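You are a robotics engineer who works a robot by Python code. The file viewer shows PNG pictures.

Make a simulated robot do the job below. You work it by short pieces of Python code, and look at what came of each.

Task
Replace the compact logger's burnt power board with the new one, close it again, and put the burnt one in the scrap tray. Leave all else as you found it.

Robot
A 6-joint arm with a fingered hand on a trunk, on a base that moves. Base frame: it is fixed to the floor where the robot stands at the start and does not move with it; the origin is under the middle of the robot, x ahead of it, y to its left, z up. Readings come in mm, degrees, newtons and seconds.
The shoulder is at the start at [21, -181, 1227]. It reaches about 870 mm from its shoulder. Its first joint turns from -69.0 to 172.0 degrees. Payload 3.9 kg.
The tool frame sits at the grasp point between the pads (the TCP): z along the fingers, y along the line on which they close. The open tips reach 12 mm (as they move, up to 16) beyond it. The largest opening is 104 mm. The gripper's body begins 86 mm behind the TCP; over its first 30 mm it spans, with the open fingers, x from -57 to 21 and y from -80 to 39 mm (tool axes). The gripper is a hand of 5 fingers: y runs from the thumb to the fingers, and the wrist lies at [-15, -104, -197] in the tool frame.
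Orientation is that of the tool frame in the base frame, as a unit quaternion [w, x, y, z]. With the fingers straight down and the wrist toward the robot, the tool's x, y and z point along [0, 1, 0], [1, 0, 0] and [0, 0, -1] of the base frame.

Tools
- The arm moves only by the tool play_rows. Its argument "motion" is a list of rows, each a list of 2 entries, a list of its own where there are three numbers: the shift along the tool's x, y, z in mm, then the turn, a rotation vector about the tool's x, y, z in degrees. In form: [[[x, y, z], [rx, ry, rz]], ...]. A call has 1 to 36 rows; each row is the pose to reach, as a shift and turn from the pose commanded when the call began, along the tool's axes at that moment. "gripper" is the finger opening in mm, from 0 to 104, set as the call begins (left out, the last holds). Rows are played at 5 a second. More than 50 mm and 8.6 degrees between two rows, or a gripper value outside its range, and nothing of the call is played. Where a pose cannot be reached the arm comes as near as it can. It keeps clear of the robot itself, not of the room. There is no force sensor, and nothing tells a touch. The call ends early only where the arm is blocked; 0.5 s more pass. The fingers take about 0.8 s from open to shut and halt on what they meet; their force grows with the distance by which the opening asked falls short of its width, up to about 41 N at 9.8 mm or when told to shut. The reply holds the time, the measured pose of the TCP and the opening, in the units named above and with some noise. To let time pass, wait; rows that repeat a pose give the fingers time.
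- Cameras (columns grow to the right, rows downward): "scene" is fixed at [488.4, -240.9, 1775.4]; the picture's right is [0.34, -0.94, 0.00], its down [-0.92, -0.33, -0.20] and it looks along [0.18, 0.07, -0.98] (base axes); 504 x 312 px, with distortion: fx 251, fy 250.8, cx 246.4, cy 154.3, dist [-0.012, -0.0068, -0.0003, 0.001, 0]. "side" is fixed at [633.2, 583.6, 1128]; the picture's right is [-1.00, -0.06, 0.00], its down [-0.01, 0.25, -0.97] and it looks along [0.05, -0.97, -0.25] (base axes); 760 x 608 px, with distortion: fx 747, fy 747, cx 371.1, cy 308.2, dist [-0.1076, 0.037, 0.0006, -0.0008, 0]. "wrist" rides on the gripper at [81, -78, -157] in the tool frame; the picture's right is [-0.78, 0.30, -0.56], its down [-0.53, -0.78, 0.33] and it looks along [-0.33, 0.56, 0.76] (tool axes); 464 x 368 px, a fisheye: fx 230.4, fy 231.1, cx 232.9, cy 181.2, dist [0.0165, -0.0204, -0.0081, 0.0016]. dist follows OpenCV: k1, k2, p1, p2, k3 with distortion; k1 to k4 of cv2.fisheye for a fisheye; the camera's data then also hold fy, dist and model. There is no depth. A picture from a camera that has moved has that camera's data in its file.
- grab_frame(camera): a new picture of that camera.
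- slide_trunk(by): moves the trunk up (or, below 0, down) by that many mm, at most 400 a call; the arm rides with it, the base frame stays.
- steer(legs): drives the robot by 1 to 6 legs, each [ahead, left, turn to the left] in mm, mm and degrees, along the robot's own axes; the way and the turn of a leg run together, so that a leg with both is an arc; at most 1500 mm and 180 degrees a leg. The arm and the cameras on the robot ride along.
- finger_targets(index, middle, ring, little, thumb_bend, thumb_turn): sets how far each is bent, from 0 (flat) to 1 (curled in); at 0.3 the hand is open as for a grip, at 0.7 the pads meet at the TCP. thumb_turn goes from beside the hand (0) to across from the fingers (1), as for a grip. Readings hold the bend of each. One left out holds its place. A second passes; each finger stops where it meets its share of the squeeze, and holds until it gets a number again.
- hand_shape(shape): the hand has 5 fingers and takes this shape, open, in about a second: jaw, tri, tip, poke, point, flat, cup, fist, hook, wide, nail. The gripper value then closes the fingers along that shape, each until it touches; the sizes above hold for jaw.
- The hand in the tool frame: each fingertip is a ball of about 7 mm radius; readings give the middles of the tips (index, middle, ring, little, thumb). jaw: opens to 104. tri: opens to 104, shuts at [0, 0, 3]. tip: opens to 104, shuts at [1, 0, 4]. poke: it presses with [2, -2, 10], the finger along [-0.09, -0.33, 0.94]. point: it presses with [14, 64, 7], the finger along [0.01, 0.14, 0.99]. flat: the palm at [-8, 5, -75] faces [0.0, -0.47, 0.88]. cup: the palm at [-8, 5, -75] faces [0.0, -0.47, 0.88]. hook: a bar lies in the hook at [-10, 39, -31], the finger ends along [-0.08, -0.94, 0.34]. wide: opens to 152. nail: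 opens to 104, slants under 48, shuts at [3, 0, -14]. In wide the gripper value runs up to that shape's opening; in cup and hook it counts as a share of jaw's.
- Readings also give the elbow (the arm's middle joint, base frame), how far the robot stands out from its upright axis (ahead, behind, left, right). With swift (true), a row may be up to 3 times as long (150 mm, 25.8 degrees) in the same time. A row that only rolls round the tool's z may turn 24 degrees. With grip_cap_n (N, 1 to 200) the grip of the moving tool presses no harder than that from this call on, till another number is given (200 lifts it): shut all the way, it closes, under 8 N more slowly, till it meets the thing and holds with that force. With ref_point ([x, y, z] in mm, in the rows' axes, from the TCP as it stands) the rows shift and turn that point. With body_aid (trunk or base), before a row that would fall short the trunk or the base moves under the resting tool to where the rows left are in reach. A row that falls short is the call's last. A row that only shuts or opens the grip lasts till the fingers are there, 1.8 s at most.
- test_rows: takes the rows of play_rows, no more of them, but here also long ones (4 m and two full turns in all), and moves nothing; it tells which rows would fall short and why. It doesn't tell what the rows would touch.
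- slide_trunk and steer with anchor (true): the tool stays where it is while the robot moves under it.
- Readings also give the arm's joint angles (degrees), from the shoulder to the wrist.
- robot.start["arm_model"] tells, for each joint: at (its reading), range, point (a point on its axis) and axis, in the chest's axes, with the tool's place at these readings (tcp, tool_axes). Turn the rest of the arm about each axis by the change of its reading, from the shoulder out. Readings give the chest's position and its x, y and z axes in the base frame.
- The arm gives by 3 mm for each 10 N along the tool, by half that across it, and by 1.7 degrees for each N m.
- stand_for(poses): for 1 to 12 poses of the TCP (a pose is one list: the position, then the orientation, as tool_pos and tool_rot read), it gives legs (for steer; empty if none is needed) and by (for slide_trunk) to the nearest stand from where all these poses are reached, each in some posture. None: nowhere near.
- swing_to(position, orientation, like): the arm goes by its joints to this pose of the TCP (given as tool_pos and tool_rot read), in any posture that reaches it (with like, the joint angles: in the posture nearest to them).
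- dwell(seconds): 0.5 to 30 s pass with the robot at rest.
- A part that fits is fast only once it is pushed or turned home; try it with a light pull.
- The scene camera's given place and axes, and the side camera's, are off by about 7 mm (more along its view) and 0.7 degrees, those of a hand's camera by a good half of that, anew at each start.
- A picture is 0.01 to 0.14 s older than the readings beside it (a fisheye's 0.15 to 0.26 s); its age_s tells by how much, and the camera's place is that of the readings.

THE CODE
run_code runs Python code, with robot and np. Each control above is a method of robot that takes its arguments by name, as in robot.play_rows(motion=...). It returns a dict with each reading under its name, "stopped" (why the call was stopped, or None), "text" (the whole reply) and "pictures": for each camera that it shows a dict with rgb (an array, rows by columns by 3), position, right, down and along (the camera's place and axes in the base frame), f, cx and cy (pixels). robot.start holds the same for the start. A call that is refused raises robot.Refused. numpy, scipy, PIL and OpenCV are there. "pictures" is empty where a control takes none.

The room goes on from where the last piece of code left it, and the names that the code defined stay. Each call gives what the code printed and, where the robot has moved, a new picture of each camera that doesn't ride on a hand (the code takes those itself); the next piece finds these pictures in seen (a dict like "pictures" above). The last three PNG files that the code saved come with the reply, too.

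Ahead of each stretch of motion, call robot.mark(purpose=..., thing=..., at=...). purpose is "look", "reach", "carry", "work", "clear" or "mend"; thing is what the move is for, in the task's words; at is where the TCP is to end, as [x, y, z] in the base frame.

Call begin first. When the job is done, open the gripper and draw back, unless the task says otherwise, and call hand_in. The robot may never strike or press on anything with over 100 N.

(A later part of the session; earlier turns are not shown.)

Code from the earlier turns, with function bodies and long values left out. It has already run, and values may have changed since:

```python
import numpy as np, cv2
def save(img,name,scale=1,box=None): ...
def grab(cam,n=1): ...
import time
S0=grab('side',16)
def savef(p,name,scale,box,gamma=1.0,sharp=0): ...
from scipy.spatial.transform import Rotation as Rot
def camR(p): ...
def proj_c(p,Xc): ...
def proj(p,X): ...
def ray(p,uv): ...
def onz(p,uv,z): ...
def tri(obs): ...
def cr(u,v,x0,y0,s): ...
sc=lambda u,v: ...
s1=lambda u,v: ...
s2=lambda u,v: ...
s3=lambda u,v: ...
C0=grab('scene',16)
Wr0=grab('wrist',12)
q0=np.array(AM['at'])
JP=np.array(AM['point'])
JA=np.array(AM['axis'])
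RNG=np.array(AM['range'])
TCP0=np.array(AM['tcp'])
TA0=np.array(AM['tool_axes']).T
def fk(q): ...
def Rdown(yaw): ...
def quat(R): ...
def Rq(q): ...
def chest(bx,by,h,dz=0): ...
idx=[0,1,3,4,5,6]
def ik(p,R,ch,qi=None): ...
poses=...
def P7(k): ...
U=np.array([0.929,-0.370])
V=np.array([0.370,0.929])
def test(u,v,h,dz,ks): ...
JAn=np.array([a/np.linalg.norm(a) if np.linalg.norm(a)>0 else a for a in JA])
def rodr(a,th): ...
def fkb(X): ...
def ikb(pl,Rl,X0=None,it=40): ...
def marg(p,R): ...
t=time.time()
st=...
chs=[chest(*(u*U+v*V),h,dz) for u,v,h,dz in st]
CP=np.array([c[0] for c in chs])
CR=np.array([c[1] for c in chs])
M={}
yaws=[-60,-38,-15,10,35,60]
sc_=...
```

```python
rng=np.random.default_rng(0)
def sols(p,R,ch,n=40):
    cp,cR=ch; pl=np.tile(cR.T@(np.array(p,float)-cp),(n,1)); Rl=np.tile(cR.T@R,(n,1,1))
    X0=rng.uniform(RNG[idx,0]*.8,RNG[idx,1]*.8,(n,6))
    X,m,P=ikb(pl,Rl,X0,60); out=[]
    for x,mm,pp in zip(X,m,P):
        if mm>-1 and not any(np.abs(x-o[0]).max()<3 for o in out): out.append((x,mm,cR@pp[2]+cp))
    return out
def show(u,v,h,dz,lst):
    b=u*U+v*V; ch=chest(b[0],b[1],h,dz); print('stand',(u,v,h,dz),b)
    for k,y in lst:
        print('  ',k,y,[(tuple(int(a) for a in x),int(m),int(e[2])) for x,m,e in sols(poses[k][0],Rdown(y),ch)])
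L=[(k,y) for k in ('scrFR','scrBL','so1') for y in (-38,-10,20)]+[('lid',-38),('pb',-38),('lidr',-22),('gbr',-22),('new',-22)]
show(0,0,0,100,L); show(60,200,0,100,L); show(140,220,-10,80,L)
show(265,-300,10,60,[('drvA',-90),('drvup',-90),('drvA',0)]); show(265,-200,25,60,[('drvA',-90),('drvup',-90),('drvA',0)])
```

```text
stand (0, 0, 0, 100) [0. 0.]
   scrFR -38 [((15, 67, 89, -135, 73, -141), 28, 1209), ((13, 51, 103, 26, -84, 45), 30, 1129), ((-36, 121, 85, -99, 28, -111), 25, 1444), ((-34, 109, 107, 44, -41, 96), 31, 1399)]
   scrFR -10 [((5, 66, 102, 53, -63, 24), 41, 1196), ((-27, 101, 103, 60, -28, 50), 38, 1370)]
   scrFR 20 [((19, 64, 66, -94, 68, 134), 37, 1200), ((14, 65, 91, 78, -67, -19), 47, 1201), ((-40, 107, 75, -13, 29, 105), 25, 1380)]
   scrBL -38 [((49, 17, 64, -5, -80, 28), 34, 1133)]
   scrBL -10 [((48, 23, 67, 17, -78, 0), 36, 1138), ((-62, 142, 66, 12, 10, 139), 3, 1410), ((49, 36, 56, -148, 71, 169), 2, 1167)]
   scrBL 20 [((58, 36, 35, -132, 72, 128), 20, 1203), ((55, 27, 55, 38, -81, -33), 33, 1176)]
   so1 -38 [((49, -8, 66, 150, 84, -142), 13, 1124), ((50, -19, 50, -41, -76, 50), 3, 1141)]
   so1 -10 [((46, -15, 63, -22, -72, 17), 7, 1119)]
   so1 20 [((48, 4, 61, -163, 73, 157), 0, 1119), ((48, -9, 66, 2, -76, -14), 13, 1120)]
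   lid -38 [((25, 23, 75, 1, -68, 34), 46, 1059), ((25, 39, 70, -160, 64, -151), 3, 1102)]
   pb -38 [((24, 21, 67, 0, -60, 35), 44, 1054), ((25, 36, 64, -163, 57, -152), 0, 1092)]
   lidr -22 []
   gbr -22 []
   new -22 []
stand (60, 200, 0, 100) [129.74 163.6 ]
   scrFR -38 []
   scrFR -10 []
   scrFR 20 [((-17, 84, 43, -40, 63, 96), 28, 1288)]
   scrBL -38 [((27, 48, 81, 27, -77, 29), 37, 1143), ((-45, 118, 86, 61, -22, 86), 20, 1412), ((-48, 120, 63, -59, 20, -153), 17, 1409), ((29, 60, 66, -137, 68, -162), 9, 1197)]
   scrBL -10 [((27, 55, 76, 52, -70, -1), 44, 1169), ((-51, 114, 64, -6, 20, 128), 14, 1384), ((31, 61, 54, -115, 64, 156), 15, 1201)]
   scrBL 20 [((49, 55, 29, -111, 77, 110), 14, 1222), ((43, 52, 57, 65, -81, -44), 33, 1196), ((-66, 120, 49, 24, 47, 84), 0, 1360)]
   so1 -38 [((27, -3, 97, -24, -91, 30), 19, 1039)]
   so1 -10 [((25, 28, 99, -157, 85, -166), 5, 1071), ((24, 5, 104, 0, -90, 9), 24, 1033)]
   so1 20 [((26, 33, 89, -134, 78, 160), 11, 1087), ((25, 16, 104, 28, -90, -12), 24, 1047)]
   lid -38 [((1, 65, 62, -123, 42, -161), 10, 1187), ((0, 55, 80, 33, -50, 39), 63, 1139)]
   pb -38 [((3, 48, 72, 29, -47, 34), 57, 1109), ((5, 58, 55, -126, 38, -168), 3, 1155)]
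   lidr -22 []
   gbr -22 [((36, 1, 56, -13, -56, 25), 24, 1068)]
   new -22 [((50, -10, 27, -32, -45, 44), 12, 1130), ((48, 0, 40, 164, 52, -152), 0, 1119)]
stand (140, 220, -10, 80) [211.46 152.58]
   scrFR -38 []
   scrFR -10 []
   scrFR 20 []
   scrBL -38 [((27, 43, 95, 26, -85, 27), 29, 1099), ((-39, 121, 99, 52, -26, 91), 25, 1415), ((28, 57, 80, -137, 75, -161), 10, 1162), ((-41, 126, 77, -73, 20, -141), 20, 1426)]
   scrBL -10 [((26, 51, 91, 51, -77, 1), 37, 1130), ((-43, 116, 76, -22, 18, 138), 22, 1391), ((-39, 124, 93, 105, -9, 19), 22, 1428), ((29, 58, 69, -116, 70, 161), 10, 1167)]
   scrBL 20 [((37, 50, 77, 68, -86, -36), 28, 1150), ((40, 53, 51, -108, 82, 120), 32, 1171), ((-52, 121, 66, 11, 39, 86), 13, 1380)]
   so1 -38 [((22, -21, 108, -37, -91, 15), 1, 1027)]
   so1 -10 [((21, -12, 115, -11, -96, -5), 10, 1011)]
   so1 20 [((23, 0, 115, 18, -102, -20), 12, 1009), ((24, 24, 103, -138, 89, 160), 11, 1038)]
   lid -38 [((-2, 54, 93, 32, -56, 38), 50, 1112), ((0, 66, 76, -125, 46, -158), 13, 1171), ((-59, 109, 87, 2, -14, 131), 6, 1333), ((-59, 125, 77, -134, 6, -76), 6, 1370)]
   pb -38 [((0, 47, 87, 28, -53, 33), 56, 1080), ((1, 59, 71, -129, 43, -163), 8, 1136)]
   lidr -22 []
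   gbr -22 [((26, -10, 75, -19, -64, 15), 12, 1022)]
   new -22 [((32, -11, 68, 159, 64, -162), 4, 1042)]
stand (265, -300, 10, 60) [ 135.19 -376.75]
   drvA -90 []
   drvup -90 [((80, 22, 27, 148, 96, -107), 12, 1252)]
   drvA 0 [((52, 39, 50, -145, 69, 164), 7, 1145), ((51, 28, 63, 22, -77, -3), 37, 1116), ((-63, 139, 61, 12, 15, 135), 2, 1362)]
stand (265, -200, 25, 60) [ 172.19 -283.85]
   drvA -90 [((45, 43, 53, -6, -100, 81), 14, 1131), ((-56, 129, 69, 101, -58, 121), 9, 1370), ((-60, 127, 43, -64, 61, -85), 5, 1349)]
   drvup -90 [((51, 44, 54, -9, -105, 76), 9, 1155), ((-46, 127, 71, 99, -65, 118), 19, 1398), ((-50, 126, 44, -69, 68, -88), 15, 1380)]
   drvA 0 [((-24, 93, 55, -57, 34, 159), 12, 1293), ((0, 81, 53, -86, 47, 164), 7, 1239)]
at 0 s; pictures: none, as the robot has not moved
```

```python
G=[(20,40,90,20,-75,20),(45,0,70,-10,-75,20),(0,70,90,50,-50,30)]
def marg(p,R):
    pl=np.einsum('nji,nj->ni',CR,np.array(p,float)-CP); Rl=CR.transpose(0,2,1)@R
    best=None
    for g in G:
        X,m,_=ikb(pl,Rl,g,30); m=np.where((X[:,4]<-15)&(X[:,1]<95),m,np.minimum(m,-5))
        best=m if best is None else np.maximum(best,m)
    return best
st=[(u,v,h,dz) for u in (0,50,100,150,200) for v in (-200,-150,-100,-50,0,50,100,150,200) for h in (-30,-20,-10,0,10,20,30,45) for dz in (50,110)]
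chs=[chest(*(u*U+v*V),h,dz) for u,v,h,dz in st]
CP=np.array([c[0] for c in chs]); CR=np.array([c[1] for c in chs])
M={}
yaws=[-38,-10,20]
for k in ['scrFR','scrBL','so1']:
    M[k]=np.array([marg(poses[k][0],Rdown(y)) for y in yaws])
for k in ['lid','pb','lidr','gbr','new']: M[k]=marg(poses[k][0],Rdown(poses[k][1]))
for nm,sc_ in (('scr',np.min([M['scrFR'],M['scrBL'],M['so1']],0).max(0)),('all',np.min([np.min([M['scrFR'],M['scrBL'],M['so1']],0).max(0)]+[M[k] for k in ['lid','pb','lidr','gbr']],0)),('parts',np.min([M[k] for k in ['lid','pb','lidr','gbr']],0)),('parts+new',np.min([M[k] for k in ['lid','pb','lidr','gbr','new']],0))):
  for i in np.argsort(-sc_)[:7]:
    print(nm,st[i],round(sc_[i],1),[(k,M[k][:,i].round(0)) for k in ('scrFR','scrBL','so1')],[(k,round(M[k][i])) for k in ['lid','pb','lidr','gbr','new']])
st=[(u,v,h,dz) for u in (200,235,265) for v in (-350,-300,-250,-200,-150,-100,-50) for h in (-10,0,10,20,30,45) for dz in (0,50,110)]
chs=[chest(*(u*U+v*V),h,dz) for u,v,h,dz in st]
CP=np.array([c[0] for c in chs]); CR=np.array([c[1] for c in chs])
for y in (-90,0):
    d=np.minimum(marg(poses['drvA'][0],Rdown(y)),marg(poses['drvup'][0],Rdown(y)))
    print(y,[(st[i],round(d[i])) for i in np.argsort(-d)[:12]])
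```

```text
scr (0, 200, 0, 110) 30.8 [('scrFR', array([-38.,  56.,  23.])), ('scrBL', array([ 41.,  32., -45.])), ('so1', array([24., 31., 30.]))] [('lid', 43), ('pb', 32), ('lidr', -109), ('gbr', -1), ('new', -43)]
scr (50, 200, 0, 110) 26.6 [('scrFR', array([-170.,  -68.,   35.])), ('scrBL', array([39., 45., 34.])), ('so1', array([21., 27., 27.]))] [('lid', 61), ('pb', 52), ('lidr', -69), ('gbr', 25), ('new', -11)]
scr (0, 100, 0, 110) 24.5 [('scrFR', array([ -4., -20.,  49.])), ('scrBL', array([39., 41., 26.])), ('so1', array([12., 17., 24.]))] [('lid', 55), ('pb', 47), ('lidr', -117), ('gbr', -29), ('new', -84)]
scr (0, 100, 0, 50) 24.3 [('scrFR', array([-35., -49.,  45.])), ('scrBL', array([31., 33., 30.])), ('so1', array([11., 17., 24.]))] [('lid', 46), ('pb', 52), ('lidr', -96), ('gbr', -164), ('new', -58)]
scr (100, 200, -10, 110) 20.2 [('scrFR', array([-85., -52.,  46.])), ('scrBL', array([33., 37., 29.])), ('so1', array([ 3., 11., 20.]))] [('lid', 56), ('pb', 59), ('lidr', -51), ('gbr', 13), ('new', 3)]
scr (0, 50, 0, 110) 18.4 [('scrFR', array([43., 46., 51.])), ('scrBL', array([37., 39., 35.])), ('so1', array([ 8., 12., 18.]))] [('lid', 51), ('pb', 50), ('lidr', -125), ('gbr', -46), ('new', -316)]
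scr (0, 50, 0, 50) 18.2 [('scrFR', array([ 39., -22.,  48.])), ('scrBL', array([29., 32., 29.])), ('so1', array([ 7., 11., 18.]))] [('lid', 42), ('pb', 49), ('lidr', -105), ('gbr', -24), ('new', -92)]
all (150, 200, -20, 50) -11.2 [('scrFR', array([-3., 44., 29.])), ('scrBL', array([21., 22., 17.])), ('so1', array([-157.,  -81.,    3.]))] [('lid', 41), ('pb', 48), ('lidr', -11), ('gbr', -7), ('new', -168)]
all (200, 200, -20, 110) -22.6 [('scrFR', array([-102.,  -70.,   49.])), ('scrBL', array([24., 29., 24.])), ('so1', array([-211., -122.,   -7.]))] [('lid', 46), ('pb', 53), ('lidr', 17), ('gbr', -23), ('new', -184)]
all (100, 200, -10, 50) -29.0 [('scrFR', array([-97., -74.,  44.])), ('scrBL', array([25., 29., 22.])), ('so1', array([ 2., 10., 11.]))] [('lid', 49), ('pb', 54), ('lidr', -29), ('gbr', 12), ('new', 0)]
all (100, 150, -10, 50) -31.3 [('scrFR', array([-81., -76.,  -3.])), ('scrBL', array([22., 26., 21.])), ('so1', array([-47.,   1.,  12.]))] [('lid', 43), ('pb', 49), ('lidr', -31), ('gbr', 7), ('new', -31)]
all (150, 200, -20, 110) -33.5 [('scrFR', array([39., 46., 34.])), ('scrBL', array([29., 30., 23.])), ('so1', array([-135.,  -64.,    4.]))] [('lid', 50), ('pb', 49), ('lidr', -34), ('gbr', 2), ('new', -122)]
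all (100, 100, -10, 50) -36.8 [('scrFR', array([-42., -62.,  -9.])), ('scrBL', array([19., 22., 20.])), ('so1', array([-110.,  -58.,    4.]))] [('lid', 38), ('pb', 45), ('lidr', -37), ('gbr', 3), ('new', -131)]
all (150, 200, -10, 110) -41.3 [('scrFR', array([-181., -129.,  -41.])), ('scrBL', array([31., 40., 33.])), ('so1', array([-24.,   6.,  16.]))] [('lid', 50), ('pb', 57), ('lidr', -4), ('gbr', 11), ('new', -19)]
parts (150, -150, 30, 110) 19.8 [('scrFR', array([-114., -137., -165.])), ('scrBL', array([ -21., -125., -126.])), ('so1', array([ 8., 11., 18.]))] [('lid', 20), ('pb', 29), ('lidr', 21), ('gbr', 20), ('new', -67)]
parts (150, 150, 0, 110) 14.9 [('scrFR', array([-244., -190., -125.])), ('scrBL', array([ 34., -42.,  48.])), ('so1', array([ 1.,  9., 18.]))] [('lid', 27), ('pb', 44), ('lidr', 25), ('gbr', 15), ('new', 3)]
parts (200, -150, 30, 110) 13.9 [('scrFR', array([-132., -109., -152.])), ('scrBL', array([ -31., -122., -176.])), ('so1', array([1., 2., 9.]))] [('lid', 14), ('pb', 23), ('lidr', 36), ('gbr', 16), ('new', -287)]
parts (150, -100, 20, 110) 13.7 [('scrFR', array([-120., -158., -222.])), ('scrBL', array([  11.,  -50., -106.])), ('so1', array([ 0.,  2., 10.]))] [('lid', 24), ('pb', 32), ('lidr', 17), ('gbr', 14), ('new', -87)]
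parts (200, -200, 30, 110) 13.5 [('scrFR', array([-106., -127., -151.])), ('scrBL', array([  -5.,  -37., -136.])), ('so1', array([0., 1., 6.]))] [('lid', 18), ('pb', 26), ('lidr', 29), ('gbr', 14), ('new', -79)]
parts (150, -200, 30, 50) 13.4 [('scrFR', array([-127., -150., -189.])), ('scrBL', array([  -5.,  -46., -116.])), ('so1', array([ 6.,  7., 13.]))] [('lid', 13), ('pb', 21), ('lidr', 21), ('gbr', 17), ('new', -71)]
parts (150, 0, 10, 110) 10.9 [('scrFR', array([-173., -220., -237.])), ('scrBL', array([ 20., -45., -60.])), ('so1', array([-43.,  -9.,   9.]))] [('lid', 28), ('pb', 36), ('lidr', 23), ('gbr', 11), ('new', -142)]
parts+new (150, 150, 0, 110) 3.1 [('scrFR', array([-244., -190., -125.])), ('scrBL', array([ 34., -42.,  48.])), ('so1', array([ 1.,  9., 18.]))] [('lid', 27), ('pb', 44), ('lidr', 25), ('gbr', 15), ('new', 3)]
parts+new (150, 100, 0, 110) 0.7 [('scrFR', array([-202., -240., -142.])), ('scrBL', array([27., 33., 42.])), ('so1', array([-51.,   0.,  12.]))] [('lid', 36), ('pb', 44), ('lidr', 20), ('gbr', 10), ('new', 1)]
parts+new (200, 0, 10, 110) -1.6 [('scrFR', array([-141., -181., -235.])), ('scrBL', array([  -5., -118., -126.])), ('so1', array([-125.,  -96.,   -6.]))] [('lid', -1), ('pb', 28), ('lidr', 29), ('gbr', 6), ('new', -2)]
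parts+new (100, 100, 0, 50) -7.2 [('scrFR', array([-160., -171., -129.])), ('scrBL', array([19., 33., 33.])), ('so1', array([ 0.,  6., 13.]))] [('lid', 38), ('pb', 44), ('lidr', -7), ('gbr', 12), ('new', 3)]
parts+new (100, 150, 0, 50) -8.5 [('scrFR', array([-191., -181.,  -90.])), ('scrBL', array([26., 43., 36.])), ('so1', array([ 7., 15., 12.]))] [('lid', -9), ('pb', 48), ('lidr', -1), ('gbr', 18), ('new', 5)]
parts+new (100, 50, 0, 50) -16.9 [('scrFR', array([-137., -160., -129.])), ('scrBL', array([15., 25., 28.])), ('so1', array([-48.,  -5.,   9.]))] [('lid', 36), ('pb', 42), ('lidr', -17), ('gbr', 8), ('new', -13)]
parts+new (150, 200, -10, 110) -19.0 [('scrFR', array([-181., -129.,  -41.])), ('scrBL', array([31., 40., 33.])), ('so1', array([-24.,   6.,  16.]))] [('lid', 50), ('pb', 57), ('lidr', -4), ('gbr', 11), ('new', -19)]
-90 [((200, -200, 45, 50), 23), ((265, -50, 20, 110), 23), ((235, -150, 30, 110), 22), ((265, -100, 20, 110), 21), ((265, -100, 30, 110), 21), ((265, -100, 30, 50), 21), ((265, -100, 30, 0), 21), ((235, -50, 30, 50), 21), ((235, -100, 30, 50), 20), ((265, -50, 20, 50), 20), ((235, -200, 30, 110), 20), ((235, -100, 30, 110), 19)]
0 [((265, -150, 20, 110), 53), ((235, -300, 30, 110), 52), ((265, -100, 20, 50), 52), ((265, -150, 20, 50), 49), ((265, -200, 20, 110), 48), ((265, -350, 30, 110), 48), ((265, -100, 20, 110), 47), ((235, -300, 30, 50), 45), ((235, -350, 30, 110), 44), ((265, -100, 20, 0), 44), ((265, -250, 20, 110), 42), ((265, -50, 20, 50), 42)]
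at 0 s; pictures: none, as the robot has not moved
```

```python
for i in range(4):
    p=robot.grab_frame(camera='wrist')['pictures']['wrist']; print(p['position'],np.round(p['along']*1000,1),np.round(p['right']*1000,1),p['age_s'])
print([m for m in dir(robot) if not m.startswith('_')])
import os; print(os.listdir('.'))
R0=Rq(robot.start['tool_rot']); print(R0.T@(p['position']-robot.start['tool_pos']), (camR(p)@R0).round(4))
```

```text
[ 291.2 -215.  1095.9] [ 555.8 -331.3 -762.4] [ 297.8 -777.   554.6] 0.239
[ 291.2 -215.  1095.9] [ 555.8 -331.3 -762.4] [ 297.8 -777.   554.6] 0.239
[ 291.2 -215.  1095.9] [ 555.8 -331.3 -762.4] [ 297.8 -777.   554.6] 0.239
[ 291.2 -215.  1095.9] [ 555.8 -331.3 -762.4] [ 297.8 -777.   554.6] 0.239
['Refused', 'start']
['now.json', '.link', '.new', 'a.png', '.mark', 'c.png', '.shown', 'printed.txt', 'pics', 'b.png']
[  81.33  -77.41 -157.08] [[-0.78  0.3  -0.56]
 [-0.53 -0.78  0.33]
 [-0.33  0.56  0.76]]
at 0 s; pictures: none, as the robot has not moved
```

```python
from scipy.spatial.transform import Slerp
class St: pass
s=St(); s.last=robot.start; s.p=np.array(robot.start['tool_pos'],float); s.R=Rq(robot.start['tool_rot']); s.log=[]
VW={'w0':Wr0}; VS={'w0':S0}; VC={'w0':C0}; RD={'w0':robot.start}
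def yawof(R): return np.degrees(np.arctan2(R[1,1],R[0,1]))
def rep(r,full=False):
    s.last=r; p=np.array(r['tool_pos']); R=Rq(r['tool_rot'])
    print('t',r['clock'],'stop',r['stopped'],'pos',p,'err',p-s.p,'rerr',np.degrees(Rot.from_matrix(R@s.R.T).as_rotvec()),'yaw %.1f'%yawof(R),'w',r['width'],'q',r['joint angles'])
    if full: print(r['text'])
def resync(r=None):
    r=r or s.last; s.p=np.array(r['tool_pos'],float); s.R=Rq(r['tool_rot'])
def rows_of(ps):
    return [[(s.R.T@(p-s.p)).round(3).tolist(),np.degrees(Rot.from_matrix(s.R.T@R).as_rotvec()).round(3).tolist()] for p,R in ps]
def path(wps,step=40,astep=7,start=None):
    # wps: (p,R[,step]) ; straight legs
    p0,R0=start or (s.p,s.R); out=[]
    for w in wps:
        p1=np.array(w[0],float); R1=R0 if w[1] is None else w[1]; stp=w[2] if len(w)>2 else step
        rv=Rot.from_matrix(R1@R0.T).as_rotvec()
        n=max(1,int(np.ceil(max(np.linalg.norm(p1-p0)/stp,np.degrees(np.linalg.norm(rv))/astep)-1e-6)))
        for i in range(1,n+1): out.append((p0+(p1-p0)*i/n,Rot.from_rotvec(rv*i/n).as_matrix()@R0))
        p0,R0=p1,R1
    return out
def play(ps,quiet=False,**kw):
    r=None
    while ps:
        a,ps=ps[:36],ps[36:]
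        r=robot.play_rows(motion=rows_of(a),**kw); s.p,s.R=a[-1][0].copy(),a[-1][1].copy(); s.log.append((s.p.copy(),s.R.copy(),{k:v for k,v in r.items() if k!='pictures'}))
        rep(r)
        if r['stopped'] or 'short' in r['text']: print(r['text']); break
    return r
def go(wps,step=40,astep=7,**kw): return play(path(wps,step,astep),**kw)
def test(wps,step=40):
    ps=path(wps,step)
    if len(ps)>36: ps=[ps[int(i)] for i in np.linspace(0,len(ps)-1,36)]
    print(robot.test_rows(motion=rows_of(ps))['text'])
def look(name,n=4,side=True,scene=False):
    VW[name]=grab('wrist',n); RD[name]={k:v for k,v in s.last.items() if k!='pictures'}
    if side: VS[name]=grab('side',n)
    if scene: VC[name]=grab('scene',n)
    return VW[name]
robot.mark(purpose='reach',thing='power screwdriver',at=[368,-296,1048])
r=robot.slide_trunk(by=110); rep(r,True); resync()
w=look('w1',6); print(w['position'],w['age_s'])
savef(w,'a.png',3,(0,0,464,368))
```

```text
t 2.0 stop None pos [ 366.3 -296.2 1047.2] err [ -2.2  -0.2 108.6] rerr [ 0.    0.   -0.08] yaw 0.0 w 103.8 q [-33.4, 93.1, 0.0, 141.3, 24.9, -52.9, 77.6]
clock: 2.0
tool_pos: [366.3, -296.2, 1047.2]
tool_rot: [-0.001, 0.707, 0.707, 0.0]
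width: 103.8
shape: jaw
bend: [0.3, 0.3, 0.3, 0.3, 0.3, 0.97]
fingertips: [[5.9, 57.6, 2.6], [-10.7, 58.9, 4.0], [-28.2, 59.6, -0.2], [-42.0, 56.9, -19.0], [0.2, -58.8, 1.3]]
joint angles: [-33.4, 93.1, 0.0, 141.3, 24.9, -52.9, 77.6]
elbow: [42.3, -512.3, 1337.6]
trunk travel left (down, up): [-442.0, 16.0]
robot x, y, heading: [-3.0, -0.7, -0.0]
stands out: [444.0, 284.0, 284.0, 586.0]
chest position: [-30.2, -4.6, 1339.0]
chest axes: [[1.0, 0.0, -0.001], [0.0, 1.0, 0.0037], [0.001, -0.0037, 1.0]]
[ 290.5 -214.6 1205.7] 0.252
at 2 s; pictures: scene, side, a.png
```

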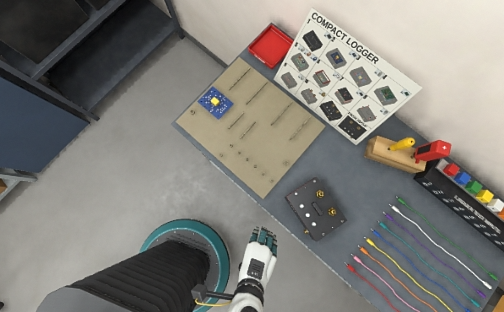

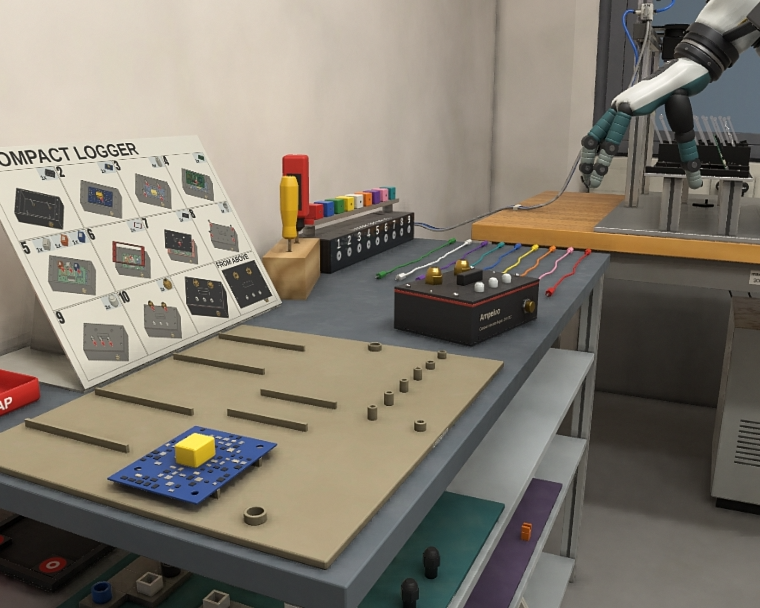

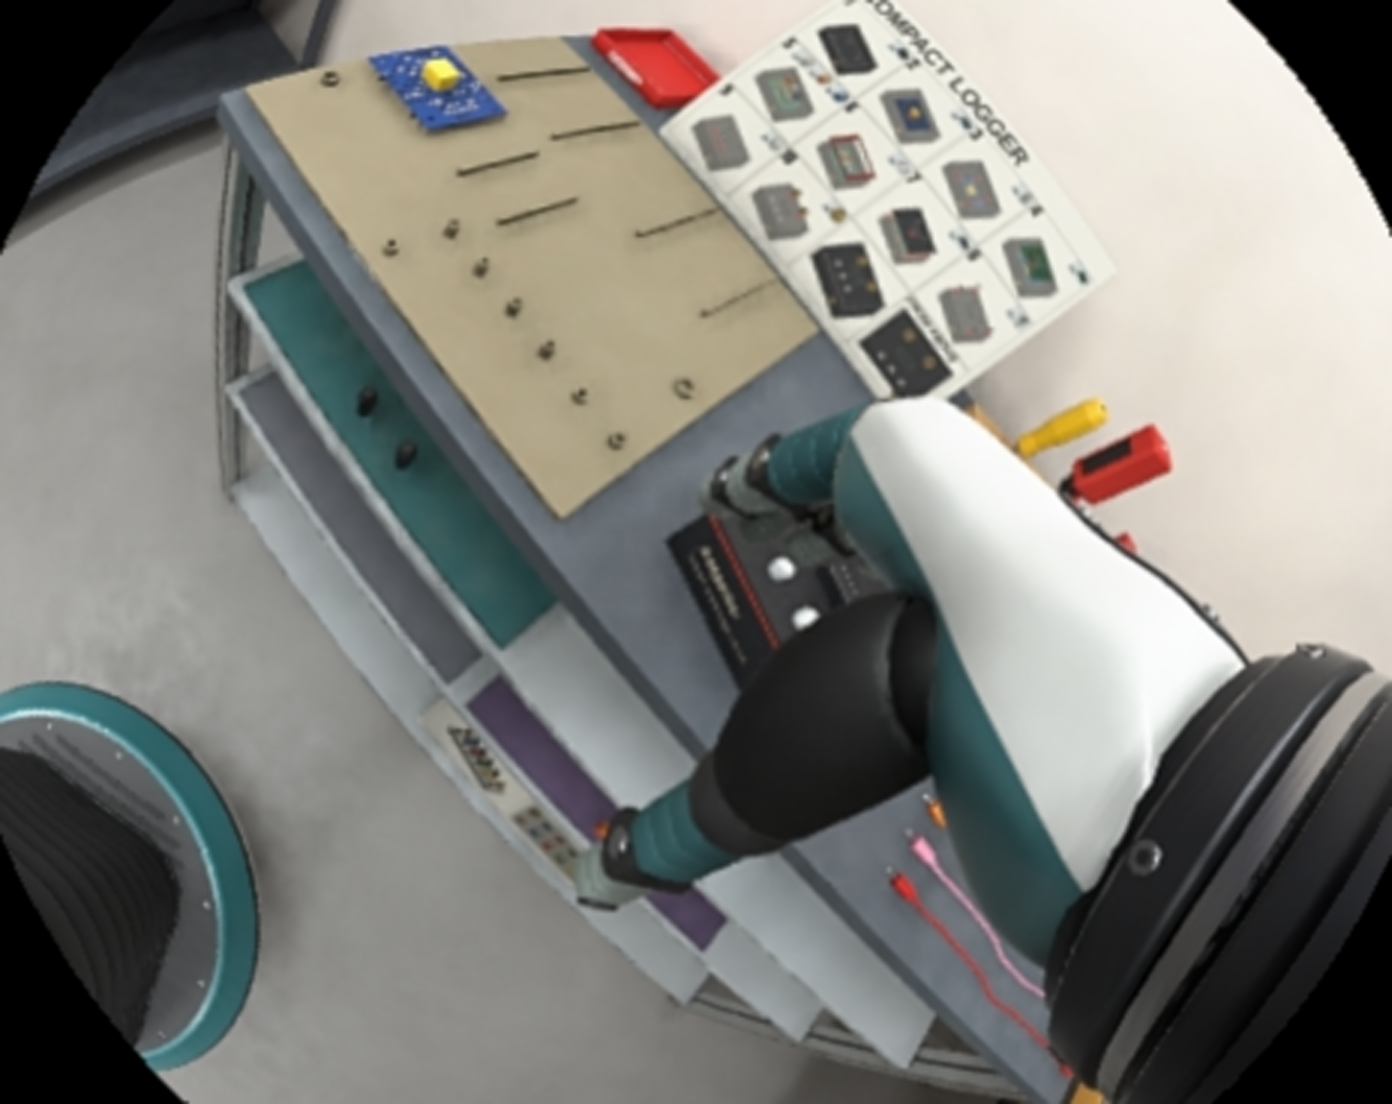

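```python
CH0p=np.array(s.last['chest position']); CH0R=np.array(s.last['chest axes']).T
E=onz(C0,[sc(85,497),sc(450,828),sc(800,1140)],832); print(E,E[:,:2]@U)
st=[(u,v,h,0) for u in (210,225,240,255) for v in (-250,-200,-150,-100,-50,0) for h in (15,20,25,30,35,40,45)]
chs=[chest(*(u*U+v*V),h,dz) for u,v,h,dz in st]
CP=np.array([c[0] for c in chs]); CR=np.array([c[1] for c in chs])
d=np.min([marg([842,-737,z],Rdown(-90)) for z in (1005,1060,1110)]+[marg([780,-620,1110],Rdown(-70))],0)
print([(st[i],round(d[i])) for i in np.argsort(-d)[:16]])
def qpath(ps,ch,q):
    cp,cR=ch; x=np.array(q)[idx]; out=[]
    for p,R in ps:
        X,m,P=ikb((cR.T@(p-cp))[None],(cR.T@R)[None],x,25); x=X[0]; out.append((x.round(0),round(m[0]),(cR@P[0,2]+cp).round(0)))
    return out
def pq(ps,ch,q,every=3):
    o=qpath(ps,ch,q)
    for i,(a,b) in enumerate(zip(ps,o)):
        if i%every==0 or i==len(ps)-1 or b[1]<3: print(i,a[0].round(0),round(yawof(a[1])),*b)
def ride(p,R,b0,b1):
    R0=Rot.from_euler('z',b0[2],degrees=True).as_matrix(); R1=Rot.from_euler('z',b1[2],degrees=True).as_matrix()
    return R1@R0.T@(p-np.r_[b0[:2],0])+np.r_[b1[:2],0], R1@R0.T@R
b=240*U-110*V; b1=[b[0],b[1],30]; p1,R1=ride(s.p,s.R,s.last['robot x, y, heading'],b1); print(b1,p1)
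pq(path([([800,-640,1110],Rdown(-70)),([842,-737,1110],Rdown(-90)),([842,-737,1010],Rdown(-90))],start=(p1,R1)),chest(*b1),s.last['joint angles'],2)
```

```text
[[ 679.8   144.78  832.  ]
 [ 500.46 -297.57  832.  ]
 [ 350.95 -672.85  832.  ]] [577.96 575.03 574.99]
[((255, -100, 20, 0), 4), ((255, -150, 25, 0), 1), ((255, -150, 20, 0), 1), ((255, -200, 20, 0), 1), ((240, -200, 30, 0), 0), ((240, -150, 25, 0), -1), ((255, -250, 20, 0), -2), ((225, -250, 35, 0), -4), ((240, -100, 25, 0), -5), ((255, -200, 30, 0), -5), ((255, -100, 15, 0), -6), ((225, -200, 30, 0), -6), ((240, -250, 25, 0), -6), ((255, -50, 20, 0), -8), ((240, -200, 25, 0), -8), ((255, -250, 25, 0), -9)]
[np.float64(182.26), np.float64(-190.99), 30] [ 649.83 -262.25 1047.2 ]
0 [ 660. -287. 1051.] 23 [-26.  79. 142.  30. -64.  67.] -14 [ 446. -623. 1272.]
1 [ 670. -313. 1056.] 17 [-11.  54. 142.  34. -86.  49.] -51 [ 410. -577. 1143.]
2 [ 680. -338. 1060.] 10 [-17.  70. 142.  37. -80.  66.] -57 [ 434. -613. 1223.]
3 [ 690. -363. 1064.] 3 [-20.  78. 141.  43. -75.  74.] -95 [ 448. -620. 1264.]
4 [ 700. -388. 1068.] -3 [-12.  62. 139.  40. -93.  69.] -106 [ 428. -596. 1183.]
5 [ 710. -413. 1072.] -10 [-20.  82. 138.  47. -81.  88.] -114 [ 458. -619. 1288.]
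6 [ 720. -439. 1077.] -17 [  -9.   64.  135.   43. -101.   81.] -120 [ 438. -596. 1192.]
7 [ 730. -464. 1081.] -23 [-17.  84. 134.  53. -89.  98.] -126 [ 464. -617. 1298.]
8 [ 740. -489. 1085.] -30 [  -5.   65.  129.   45. -109.   91.] -131 [ 449. -593. 1200.]
9 [ 750. -514. 1089.] -37 [-14.  85. 127.  58. -94. 105.] -131 [ 468. -616. 1307.]
10 [ 760. -539. 1093.] -43 [  -1.   67.  121.   46. -113.   97.] -133 [ 459. -591. 1208.]
11 [ 770. -564. 1097.] -50 [-11.  87. 119.  60. -97. 110.] -124 [ 471. -615. 1315.]
12 [ 780. -590. 1102.] -57 [   3.   68.  111.   44. -113.   99.] -120 [ 469. -589. 1219.]
13 [ 790. -615. 1106.] -63 [-12.  90. 106.  60. -95. 112.] -97 [ 474. -614. 1332.]
14 [ 800. -640. 1110.] -70 [  -2.   77.   97.   46. -102.  105.] -70 [ 468. -607. 1266.]
15 [ 814. -672. 1110.] -77 [ -5.  83.  85.  48. -93. 103.] -24 [ 470. -613. 1296.]
16 [ 828. -705. 1110.] -83 [-27. 101.  74.  70. -75. 109.] 39 [ 494. -595. 1382.]
18 [ 842. -737. 1077.] -90 [-57. 115.  56.  99. -58. 107.] 9 [ 551. -532. 1391.]
19 [ 842. -737. 1043.] -90 [-66. 118.  53. 107. -53. 107.] -10 [ 564. -516. 1376.]
20 [ 842. -737. 1010.] -90 [-66. 120.  50. 113. -49. 107.] -77 [ 569. -506. 1380.]
at 2 s; pictures: none, as the robot has not moved
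```

```python
G=[(20,40,90,20,-75,20),(50,40,55,-10,-95,75),(0,80,80,50,-80,90),(-35,110,70,80,-65,110)]
def marg2(p,R,g):
    pl=np.einsum('nji,nj->ni',CR,np.array(p,float)-CP); Rl=CR.transpose(0,2,1)@R
    X,m,_=ikb(pl,Rl,g,30); return X,m
st=[(u,v,h,0) for u in (200,230,260) for v in (-300,-250,-200,-150,-100,-50,0,50,100) for h in (-10,0,10,20,30,40,50,60)]
chs=[chest(*(u*U+v*V),h,dz) for u,v,h,dz in st]
CP=np.array([c[0] for c in chs]); CR=np.array([c[1] for c in chs])
for g in G[1:]:
    X,m=marg2([842,-737,1010],Rdown(-90),g); X0=X.copy(); ms=[m]; jump=0
    for z in (1030,1050,1070,1090):
        X1,m=marg2([842,-737,z],Rdown(-90),X); jump=np.maximum(jump,np.abs(X1-X).max(1)); X=X1; ms.append(m)
    d=np.min(ms,0)
    for i in np.argsort(-d)[:8]: print(st[i],round(d[i]),X0[i].round(0),X[i].round(0),round(jump[i]))
    print()
print(robot.stand_for(poses=[[842,-737,z]+quat(Rdown(-90)) for z in (1010,1090)])['text'])
```

```text
(230, -150, 40, 0) 26 [ 14.  66.  44.  26. -84.  93.] [ -8.  84.  57.  52. -87. 101.] 12
(260, -50, 30, 0) 25 [ 20.  63.  45.  20. -81.  85.] [ 16.  72.  54.  29. -90.  85.] 3
(260, 0, 30, 0) 19 [ 23.  65.  34.  21. -74.  79.] [ 11.  76.  48.  35. -83.  82.] 5
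(260, -100, 30, 0) 19 [ 23.  59.  49.  15. -86.  87.] [ 25.  65.  56.  19. -96.  85.] 3
(230, -200, 40, 0) 17 [ 24.  60.  43.  15. -88.  92.] [ 24.  67.  52.  21. -98.  91.] 3
(230, -300, 40, 0) 16 [ 45.  48.  31.  -5. -89.  91.] [ 48.  52.  41.  -5. -99.  86.] 4
(230, -250, 40, 0) 15 [ 35.  54.  39.   5. -90.  91.] [  37.   59.   47.    6. -100.   87.] 3
(260, -150, 30, 0) 15 [ 29.  53.  49.   7. -90.  88.] [  33.   58.   56.    9. -100.   84.] 3

(230, -150, 40, 0) 26 [ 14.  66.  44.  26. -84.  93.] [ -8.  84.  57.  52. -87. 101.] 12
(260, -50, 30, 0) 25 [ 20.  63.  45.  20. -81.  85.] [ 16.  72.  54.  29. -90.  85.] 3
(260, 0, 30, 0) 19 [ 23.  65.  34.  21. -74.  79.] [ 11.  76.  48.  35. -83.  82.] 5
(260, -100, 30, 0) 19 [ 23.  59.  49.  15. -86.  87.] [ 25.  65.  56.  19. -96.  85.] 3
(230, -200, 40, 0) 17 [ 24.  60.  43.  15. -88.  92.] [ 24.  67.  52.  21. -98.  91.] 3
(230, -300, 40, 0) 16 [ 45.  48.  31.  -5. -89.  91.] [ 48.  52.  41.  -5. -99.  86.] 4
(230, -250, 40, 0) 15 [ 35.  54.  39.   5. -90.  91.] [  37.   59.   47.    6. -100.   87.] 3
(260, -150, 30, 0) 15 [ 29.  53.  49.   7. -90.  88.] [  33.   58.   56.    9. -100.   84.] 3

(260, -250, 40, 0) 9 [-57. 111.  70.  91. -61. 129.] [-29. 100.  74.  74. -82. 123.] 7
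(260, -300, 40, 0) 1 [-65. 121.  67. 103. -58. 129.] [-44. 115.  72.  91. -73. 127.] 5
(260, -100, 30, 0) 1 [-65. 114.  60.  97. -51. 115.] [-38. 105.  66.  80. -69. 111.] 7
(230, -150, 40, 0) 1 [-65. 107.  53. 100. -53. 112.] [ -9.  85.  58.  54. -86. 102.] 20
(260, -50, 30, 0) -2 [-66. 110.  56.  99. -48. 109.] [-31.  98.  62.  73. -71. 104.] 9
(260, -150, 30, 0) -7 [-66. 120.  63. 100. -52. 119.] [-45. 113.  69.  88. -67. 117.] 6
(230, -300, 50, 0) -14 [-58. 105.  59.  95. -63. 123.] [-10.  86.  63.  58. -95. 115.] 20
(260, 50, 50, 0) -15 [-53.  77.  20. 101. -49.  74.] [-26.  82.   2.  86. -59.  57.] 18

legs: [[150.0, -375.0, 0.0], [0.0, 0.0, 30.0]]
by: -200.0
at 2 s; pictures: scene, side
```

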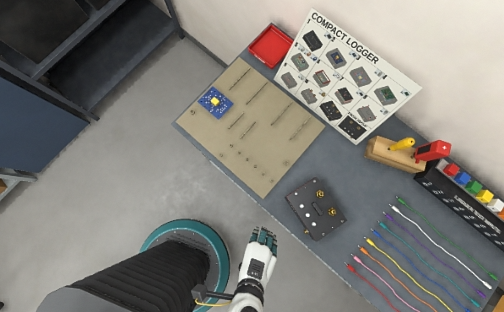

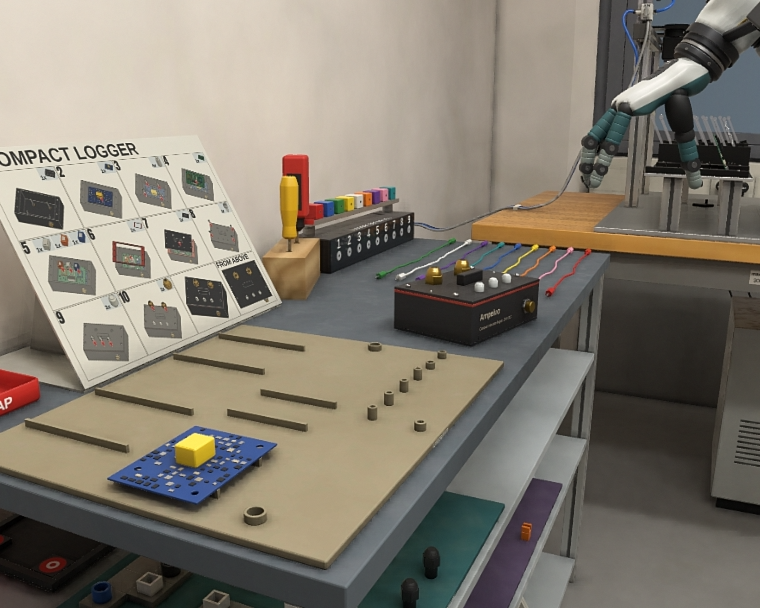

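```python
st=[(u,v,h,0) for u in (220,235,250) for v in (-300,-250,-200,-150,-100) for h in (5,10,15,20,25,30)]
chs=[chest(*(u*U+v*V),h,dz) for u,v,h,dz in st]
CP=np.array([c[0] for c in chs]); CR=np.array([c[1] for c in chs])
X,m=marg2([842,-740,1010],Rdown(0),G[0]); X0=X.copy(); ms=[m]; jump=0
for z in (1040,1070,1100):
    X1,m=marg2([842,-740,z],Rdown(0),X); jump=np.maximum(jump,np.abs(X1-X).max(1)); X=X1; ms.append(m)
d=np.min(ms,0)
for i in np.argsort(-d)[:14]:
    b=st[i][0]*U+st[i][1]*V
    print(st[i],b.round(0),round(d[i]),X0[i].round(0),X[i].round(0),round(jump[i]),ride(np.array([842,-740,1100.]),Rdown(0),[b[0],b[1],st[i][2]],[-3,-.7,0])[0].round(0))
```

```text
(250, -300, 30, 0) [ 121. -371.] 50 [ 12.  62.  72.  50. -58.  16.] [ 14.  71.  78.  57. -65.  20.] 3 [ 437. -680. 1100.]
(235, -250, 30, 0) [ 126. -319.] 50 [ 11.  66.  65.  59. -53.   9.] [  8.  78.  72.  67. -58.  14.] 4 [ 407. -723. 1100.]
(250, -200, 25, 0) [ 158. -278.] 49 [ 15.  64.  64.  59. -56.   3.] [ 15.  73.  71.  65. -62.   7.] 3 [ 422. -708. 1100.]
(235, -300, 30, 0) [ 107. -366.] 46 [ 20.  58.  65.  47. -59.  10.] [ 24.  65.  71.  51. -69.  13.] 4 [ 446. -692. 1100.]
(250, -150, 25, 0) [ 177. -232.] 45 [ 10.  69.  60.  70. -51.  -4.] [  1.  84.  67.  83. -51.   3.] 6 [ 385. -742. 1100.]
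(250, -250, 25, 0) [ 140. -325.] 45 [ 21.  57.  66.  49. -60.   6.] [ 25.  63.  73.  52. -70.   9.] 4 [ 458. -674. 1100.]
(235, -250, 25, 0) [ 126. -319.] 43 [ 29.  54.  59.  46. -61.  -0.] [ 34.  59.  65.  47. -72.   3.] 4 [ 468. -685. 1100.]
(220, -300, 30, 0) [  93. -360.] 42 [ 28.  55.  57.  45. -60.   4.] [ 33.  61.  64.  46. -71.   6.] 4 [ 455. -704. 1100.]
(250, -200, 20, 0) [ 158. -278.] 42 [ 31.  53.  58.  47. -63.  -5.] [ 36.  57.  65.  48. -73.  -2.] 4 [ 482. -668. 1100.]
(220, -250, 30, 0) [ 112. -314.] 42 [ 21.  62.  57.  55. -57.   1.] [ 24.  69.  64.  58. -65.   5.] 3 [ 416. -735. 1100.]
(235, -200, 25, 0) [ 144. -273.] 41 [ 24.  60.  56.  55. -58.  -4.] [ 28.  66.  63.  57. -68.   0.] 4 [ 432. -719. 1100.]
(235, -300, 25, 0) [ 107. -366.] 40 [ 34.  48.  59.  38. -64.   2.] [ 40.  52.  65.  38. -75.   4.] 4 [ 505. -650. 1100.]
(250, -300, 25, 0) [ 121. -371.] 40 [ 28.  50.  66.  40. -64.   7.] [ 34.  55.  72.  41. -75.   9.] 4 [ 494. -640. 1100.]
(250, -150, 20, 0) [ 177. -232.] 39 [ 29.  57.  54.  55. -60. -11.] [ 33.  63.  61.  55. -71.  -7.] 4 [ 448. -706. 1100.]
at 2 s; pictures: none, as the robot has not moved
```

```python
BD=[140,-325,20]; BS=list(s.last['robot x, y, heading'])
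pc,Rc=ride(np.array([835,-738,1105.]),Rdown(0),BD,BS); print(pc,yawof(Rc))
def bez(pts,Rs,n):
    pts=[np.array(p,float) for p in pts]; out=[]
    rv=Rot.from_matrix(Rs[1]@Rs[0].T).as_rotvec()
    for i in range(1,n+1):
        t=i/n; t=t*t*(3-2*t)*0.5+0.5*t; q=list(pts)
        while len(q)>1: q=[a+(b-a)*t for a,b in zip(q[:-1],q[1:])]
        out.append((q[0],Rot.from_rotvec(rv*t).as_matrix()@Rs[0]))
    return out
ps=bez([s.p,[560,-370,1070],pc],[s.R,Rc],13)
pq(ps,chest(*BS),s.last['joint angles'],2)
print(robot.test_rows(motion=rows_of(ps))['text'])
```

```text
[ 508.83 -626.5  1105.  ] -19.999999999999996
0 [ 384. -304. 1049.] -1 [-34.  98. 138.  25. -48.  82.] 6 [  60. -509. 1361.]
2 [ 429. -329. 1056.] -4 [-37. 111. 128.  27. -37.  92.] 16 [ 105. -490. 1417.]
4 [ 473. -372. 1065.] -7 [-39. 119. 117.  33. -28.  95.] 27 [ 132. -472. 1445.]
6 [ 505. -432. 1076.] -11 [-40. 121. 107.  45. -21.  87.] 26 [ 143. -464. 1452.]
8 [ 519. -503. 1087.] -15 [-41. 122.  97.  65. -17.  69.] 25 [ 148. -462. 1453.]
10 [ 517. -573. 1098.] -18 [-43. 124.  85.  97. -15.  40.] 23 [ 158. -456. 1454.]
12 [ 509. -626. 1105.] -20 [-48. 128.  70. 139. -19.   2.] 18 [ 182. -442. 1453.]
every row is in reach
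fingertips at the last pose, as now bent (base frame): [[569.0, -638.0, 1105.0], [564.0, -655.0, 1104.0], [558.0, -671.0, 1108.0], [551.0, -684.0, 1127.0], [457.0, -604.0, 1106.0]]
at 2 s; pictures: scene, side
```

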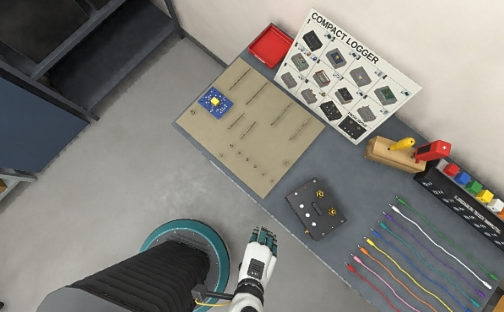

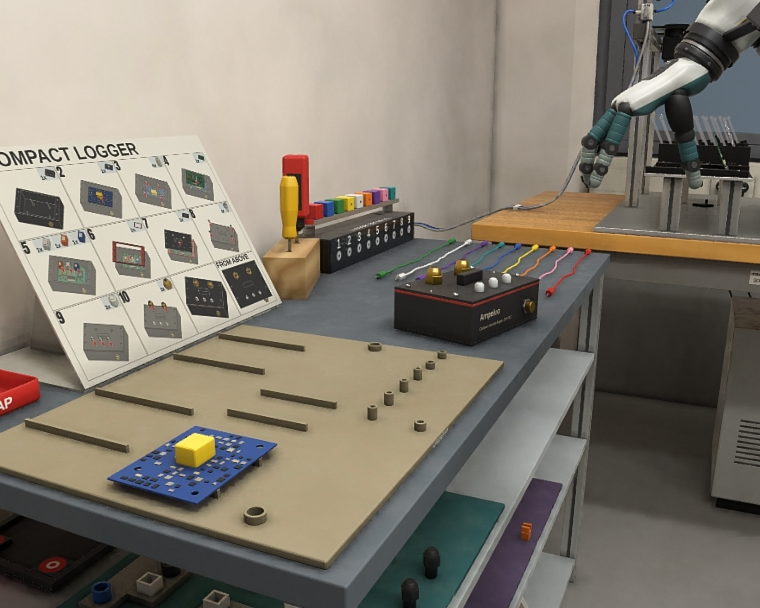

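```python
ch=chest(*BS)
X,m,P=ikb((ch[1].T@(pc-ch[0]))[None],(ch[1].T@Rc)[None],(35,55,62,42,-72,0)); print(X,m)
xa=np.array(s.last['joint angles'])[idx]
T=np.linspace(0,1,7)[:,None]; pp,RR,_,_=fkb(xa+(X[0]-xa)*T); print(pp@ch[1].T+ch[0])
like=np.zeros(7); like[idx]=X[0]
robot.mark(purpose='reach',thing='power screwdriver',at=pc.round(0).tolist())
r=robot.swing_to(position=pc.tolist(),orientation=quat(Rc),like=like.tolist()); s.p,s.R=pc.copy(),Rc.copy(); rep(r,True)
w=look('w2',6); print(w['position'],w['age_s'])
savef(w,'a.png',3,(0,0,464,368))
```

```text
[[ 37.63  52.05  70.08  41.39 -77.07   2.7 ]] [37.93]
[[ 367.78 -292.67 1050.09]
 [ 432.33 -397.86 1086.93]
 [ 463.41 -494.9  1121.24]
 [ 472.43 -572.63 1139.29]
 [ 475.09 -622.78 1137.56]
 [ 484.93 -640.87 1122.17]
 [ 508.83 -626.51 1105.  ]]
t 6.3 stop None pos [ 508.8 -626.2 1104.5] err [-0.03  0.3  -0.5 ] rerr [0.03 0.16 0.21] yaw -19.8 w 103.8 q [37.0, 52.4, 0.0, 71.9, 41.5, -78.0, 3.8]
clock: 6.3
tool_pos: [508.8, -626.2, 1104.5]
tool_rot: [-0.001, 0.818, 0.575, -0.001]
width: 103.8
shape: jaw
bend: [0.3, 0.3, 0.3, 0.3, 0.3, 0.97]
fingertips: [[5.9, 57.6, 2.6], [-10.7, 58.9, 4.0], [-28.2, 59.6, -0.2], [-42.0, 56.9, -19.0], [0.2, -58.8, 1.3]]
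joint angles: [37.0, 52.4, 0.0, 71.9, 41.5, -78.0, 3.8]
elbow: [155.8, -447.0, 1196.8]
trunk travel left (down, up): [-442.0, 16.0]
robot x, y, heading: [-3.0, -0.7, -0.0]
stands out: [580.0, 284.0, 284.0, 696.0]
chest position: [-28.8, -6.3, 1337.8]
chest axes: [[1.0, 0.0, -0.0019], [0.0, 1.0, 0.0043], [0.0019, -0.0043, 1.0]]
[ 464.7 -523.1 1262.8] 0.242
at 6 s; pictures: scene, side, a.png
```

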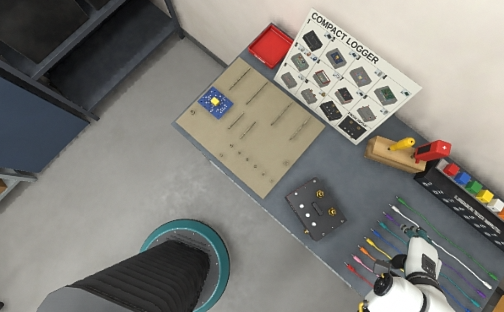

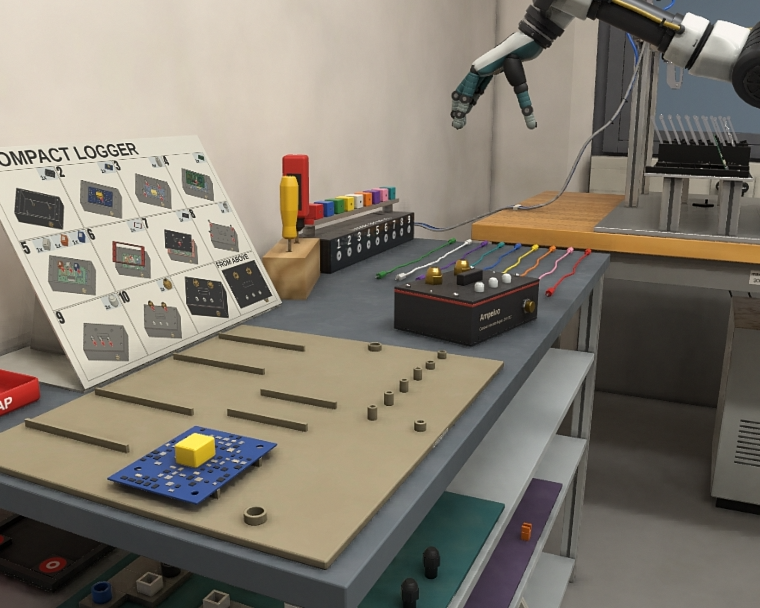

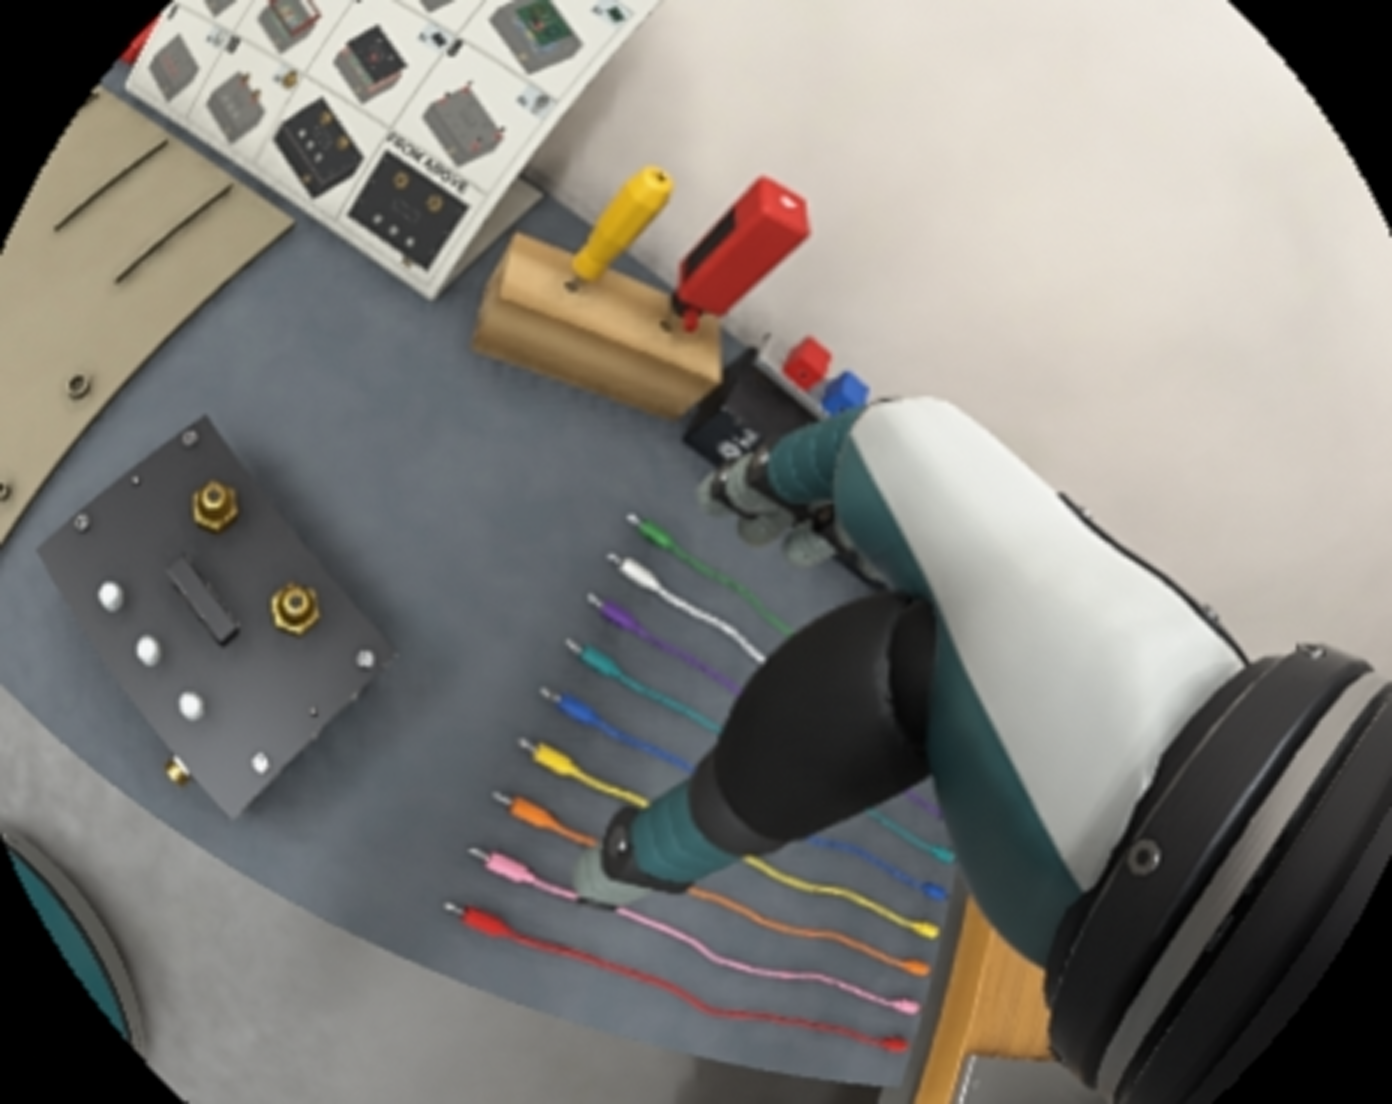

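```python
w=look('w2',12,scene=True)
savef(w,'a.png',9,(0,130,140,280),0.8,0.4)
savef(w,'b.png',11,(150,45,280,145),0.9,0.4)
```

```text
at 6 s; pictures: a.png, b.png
```

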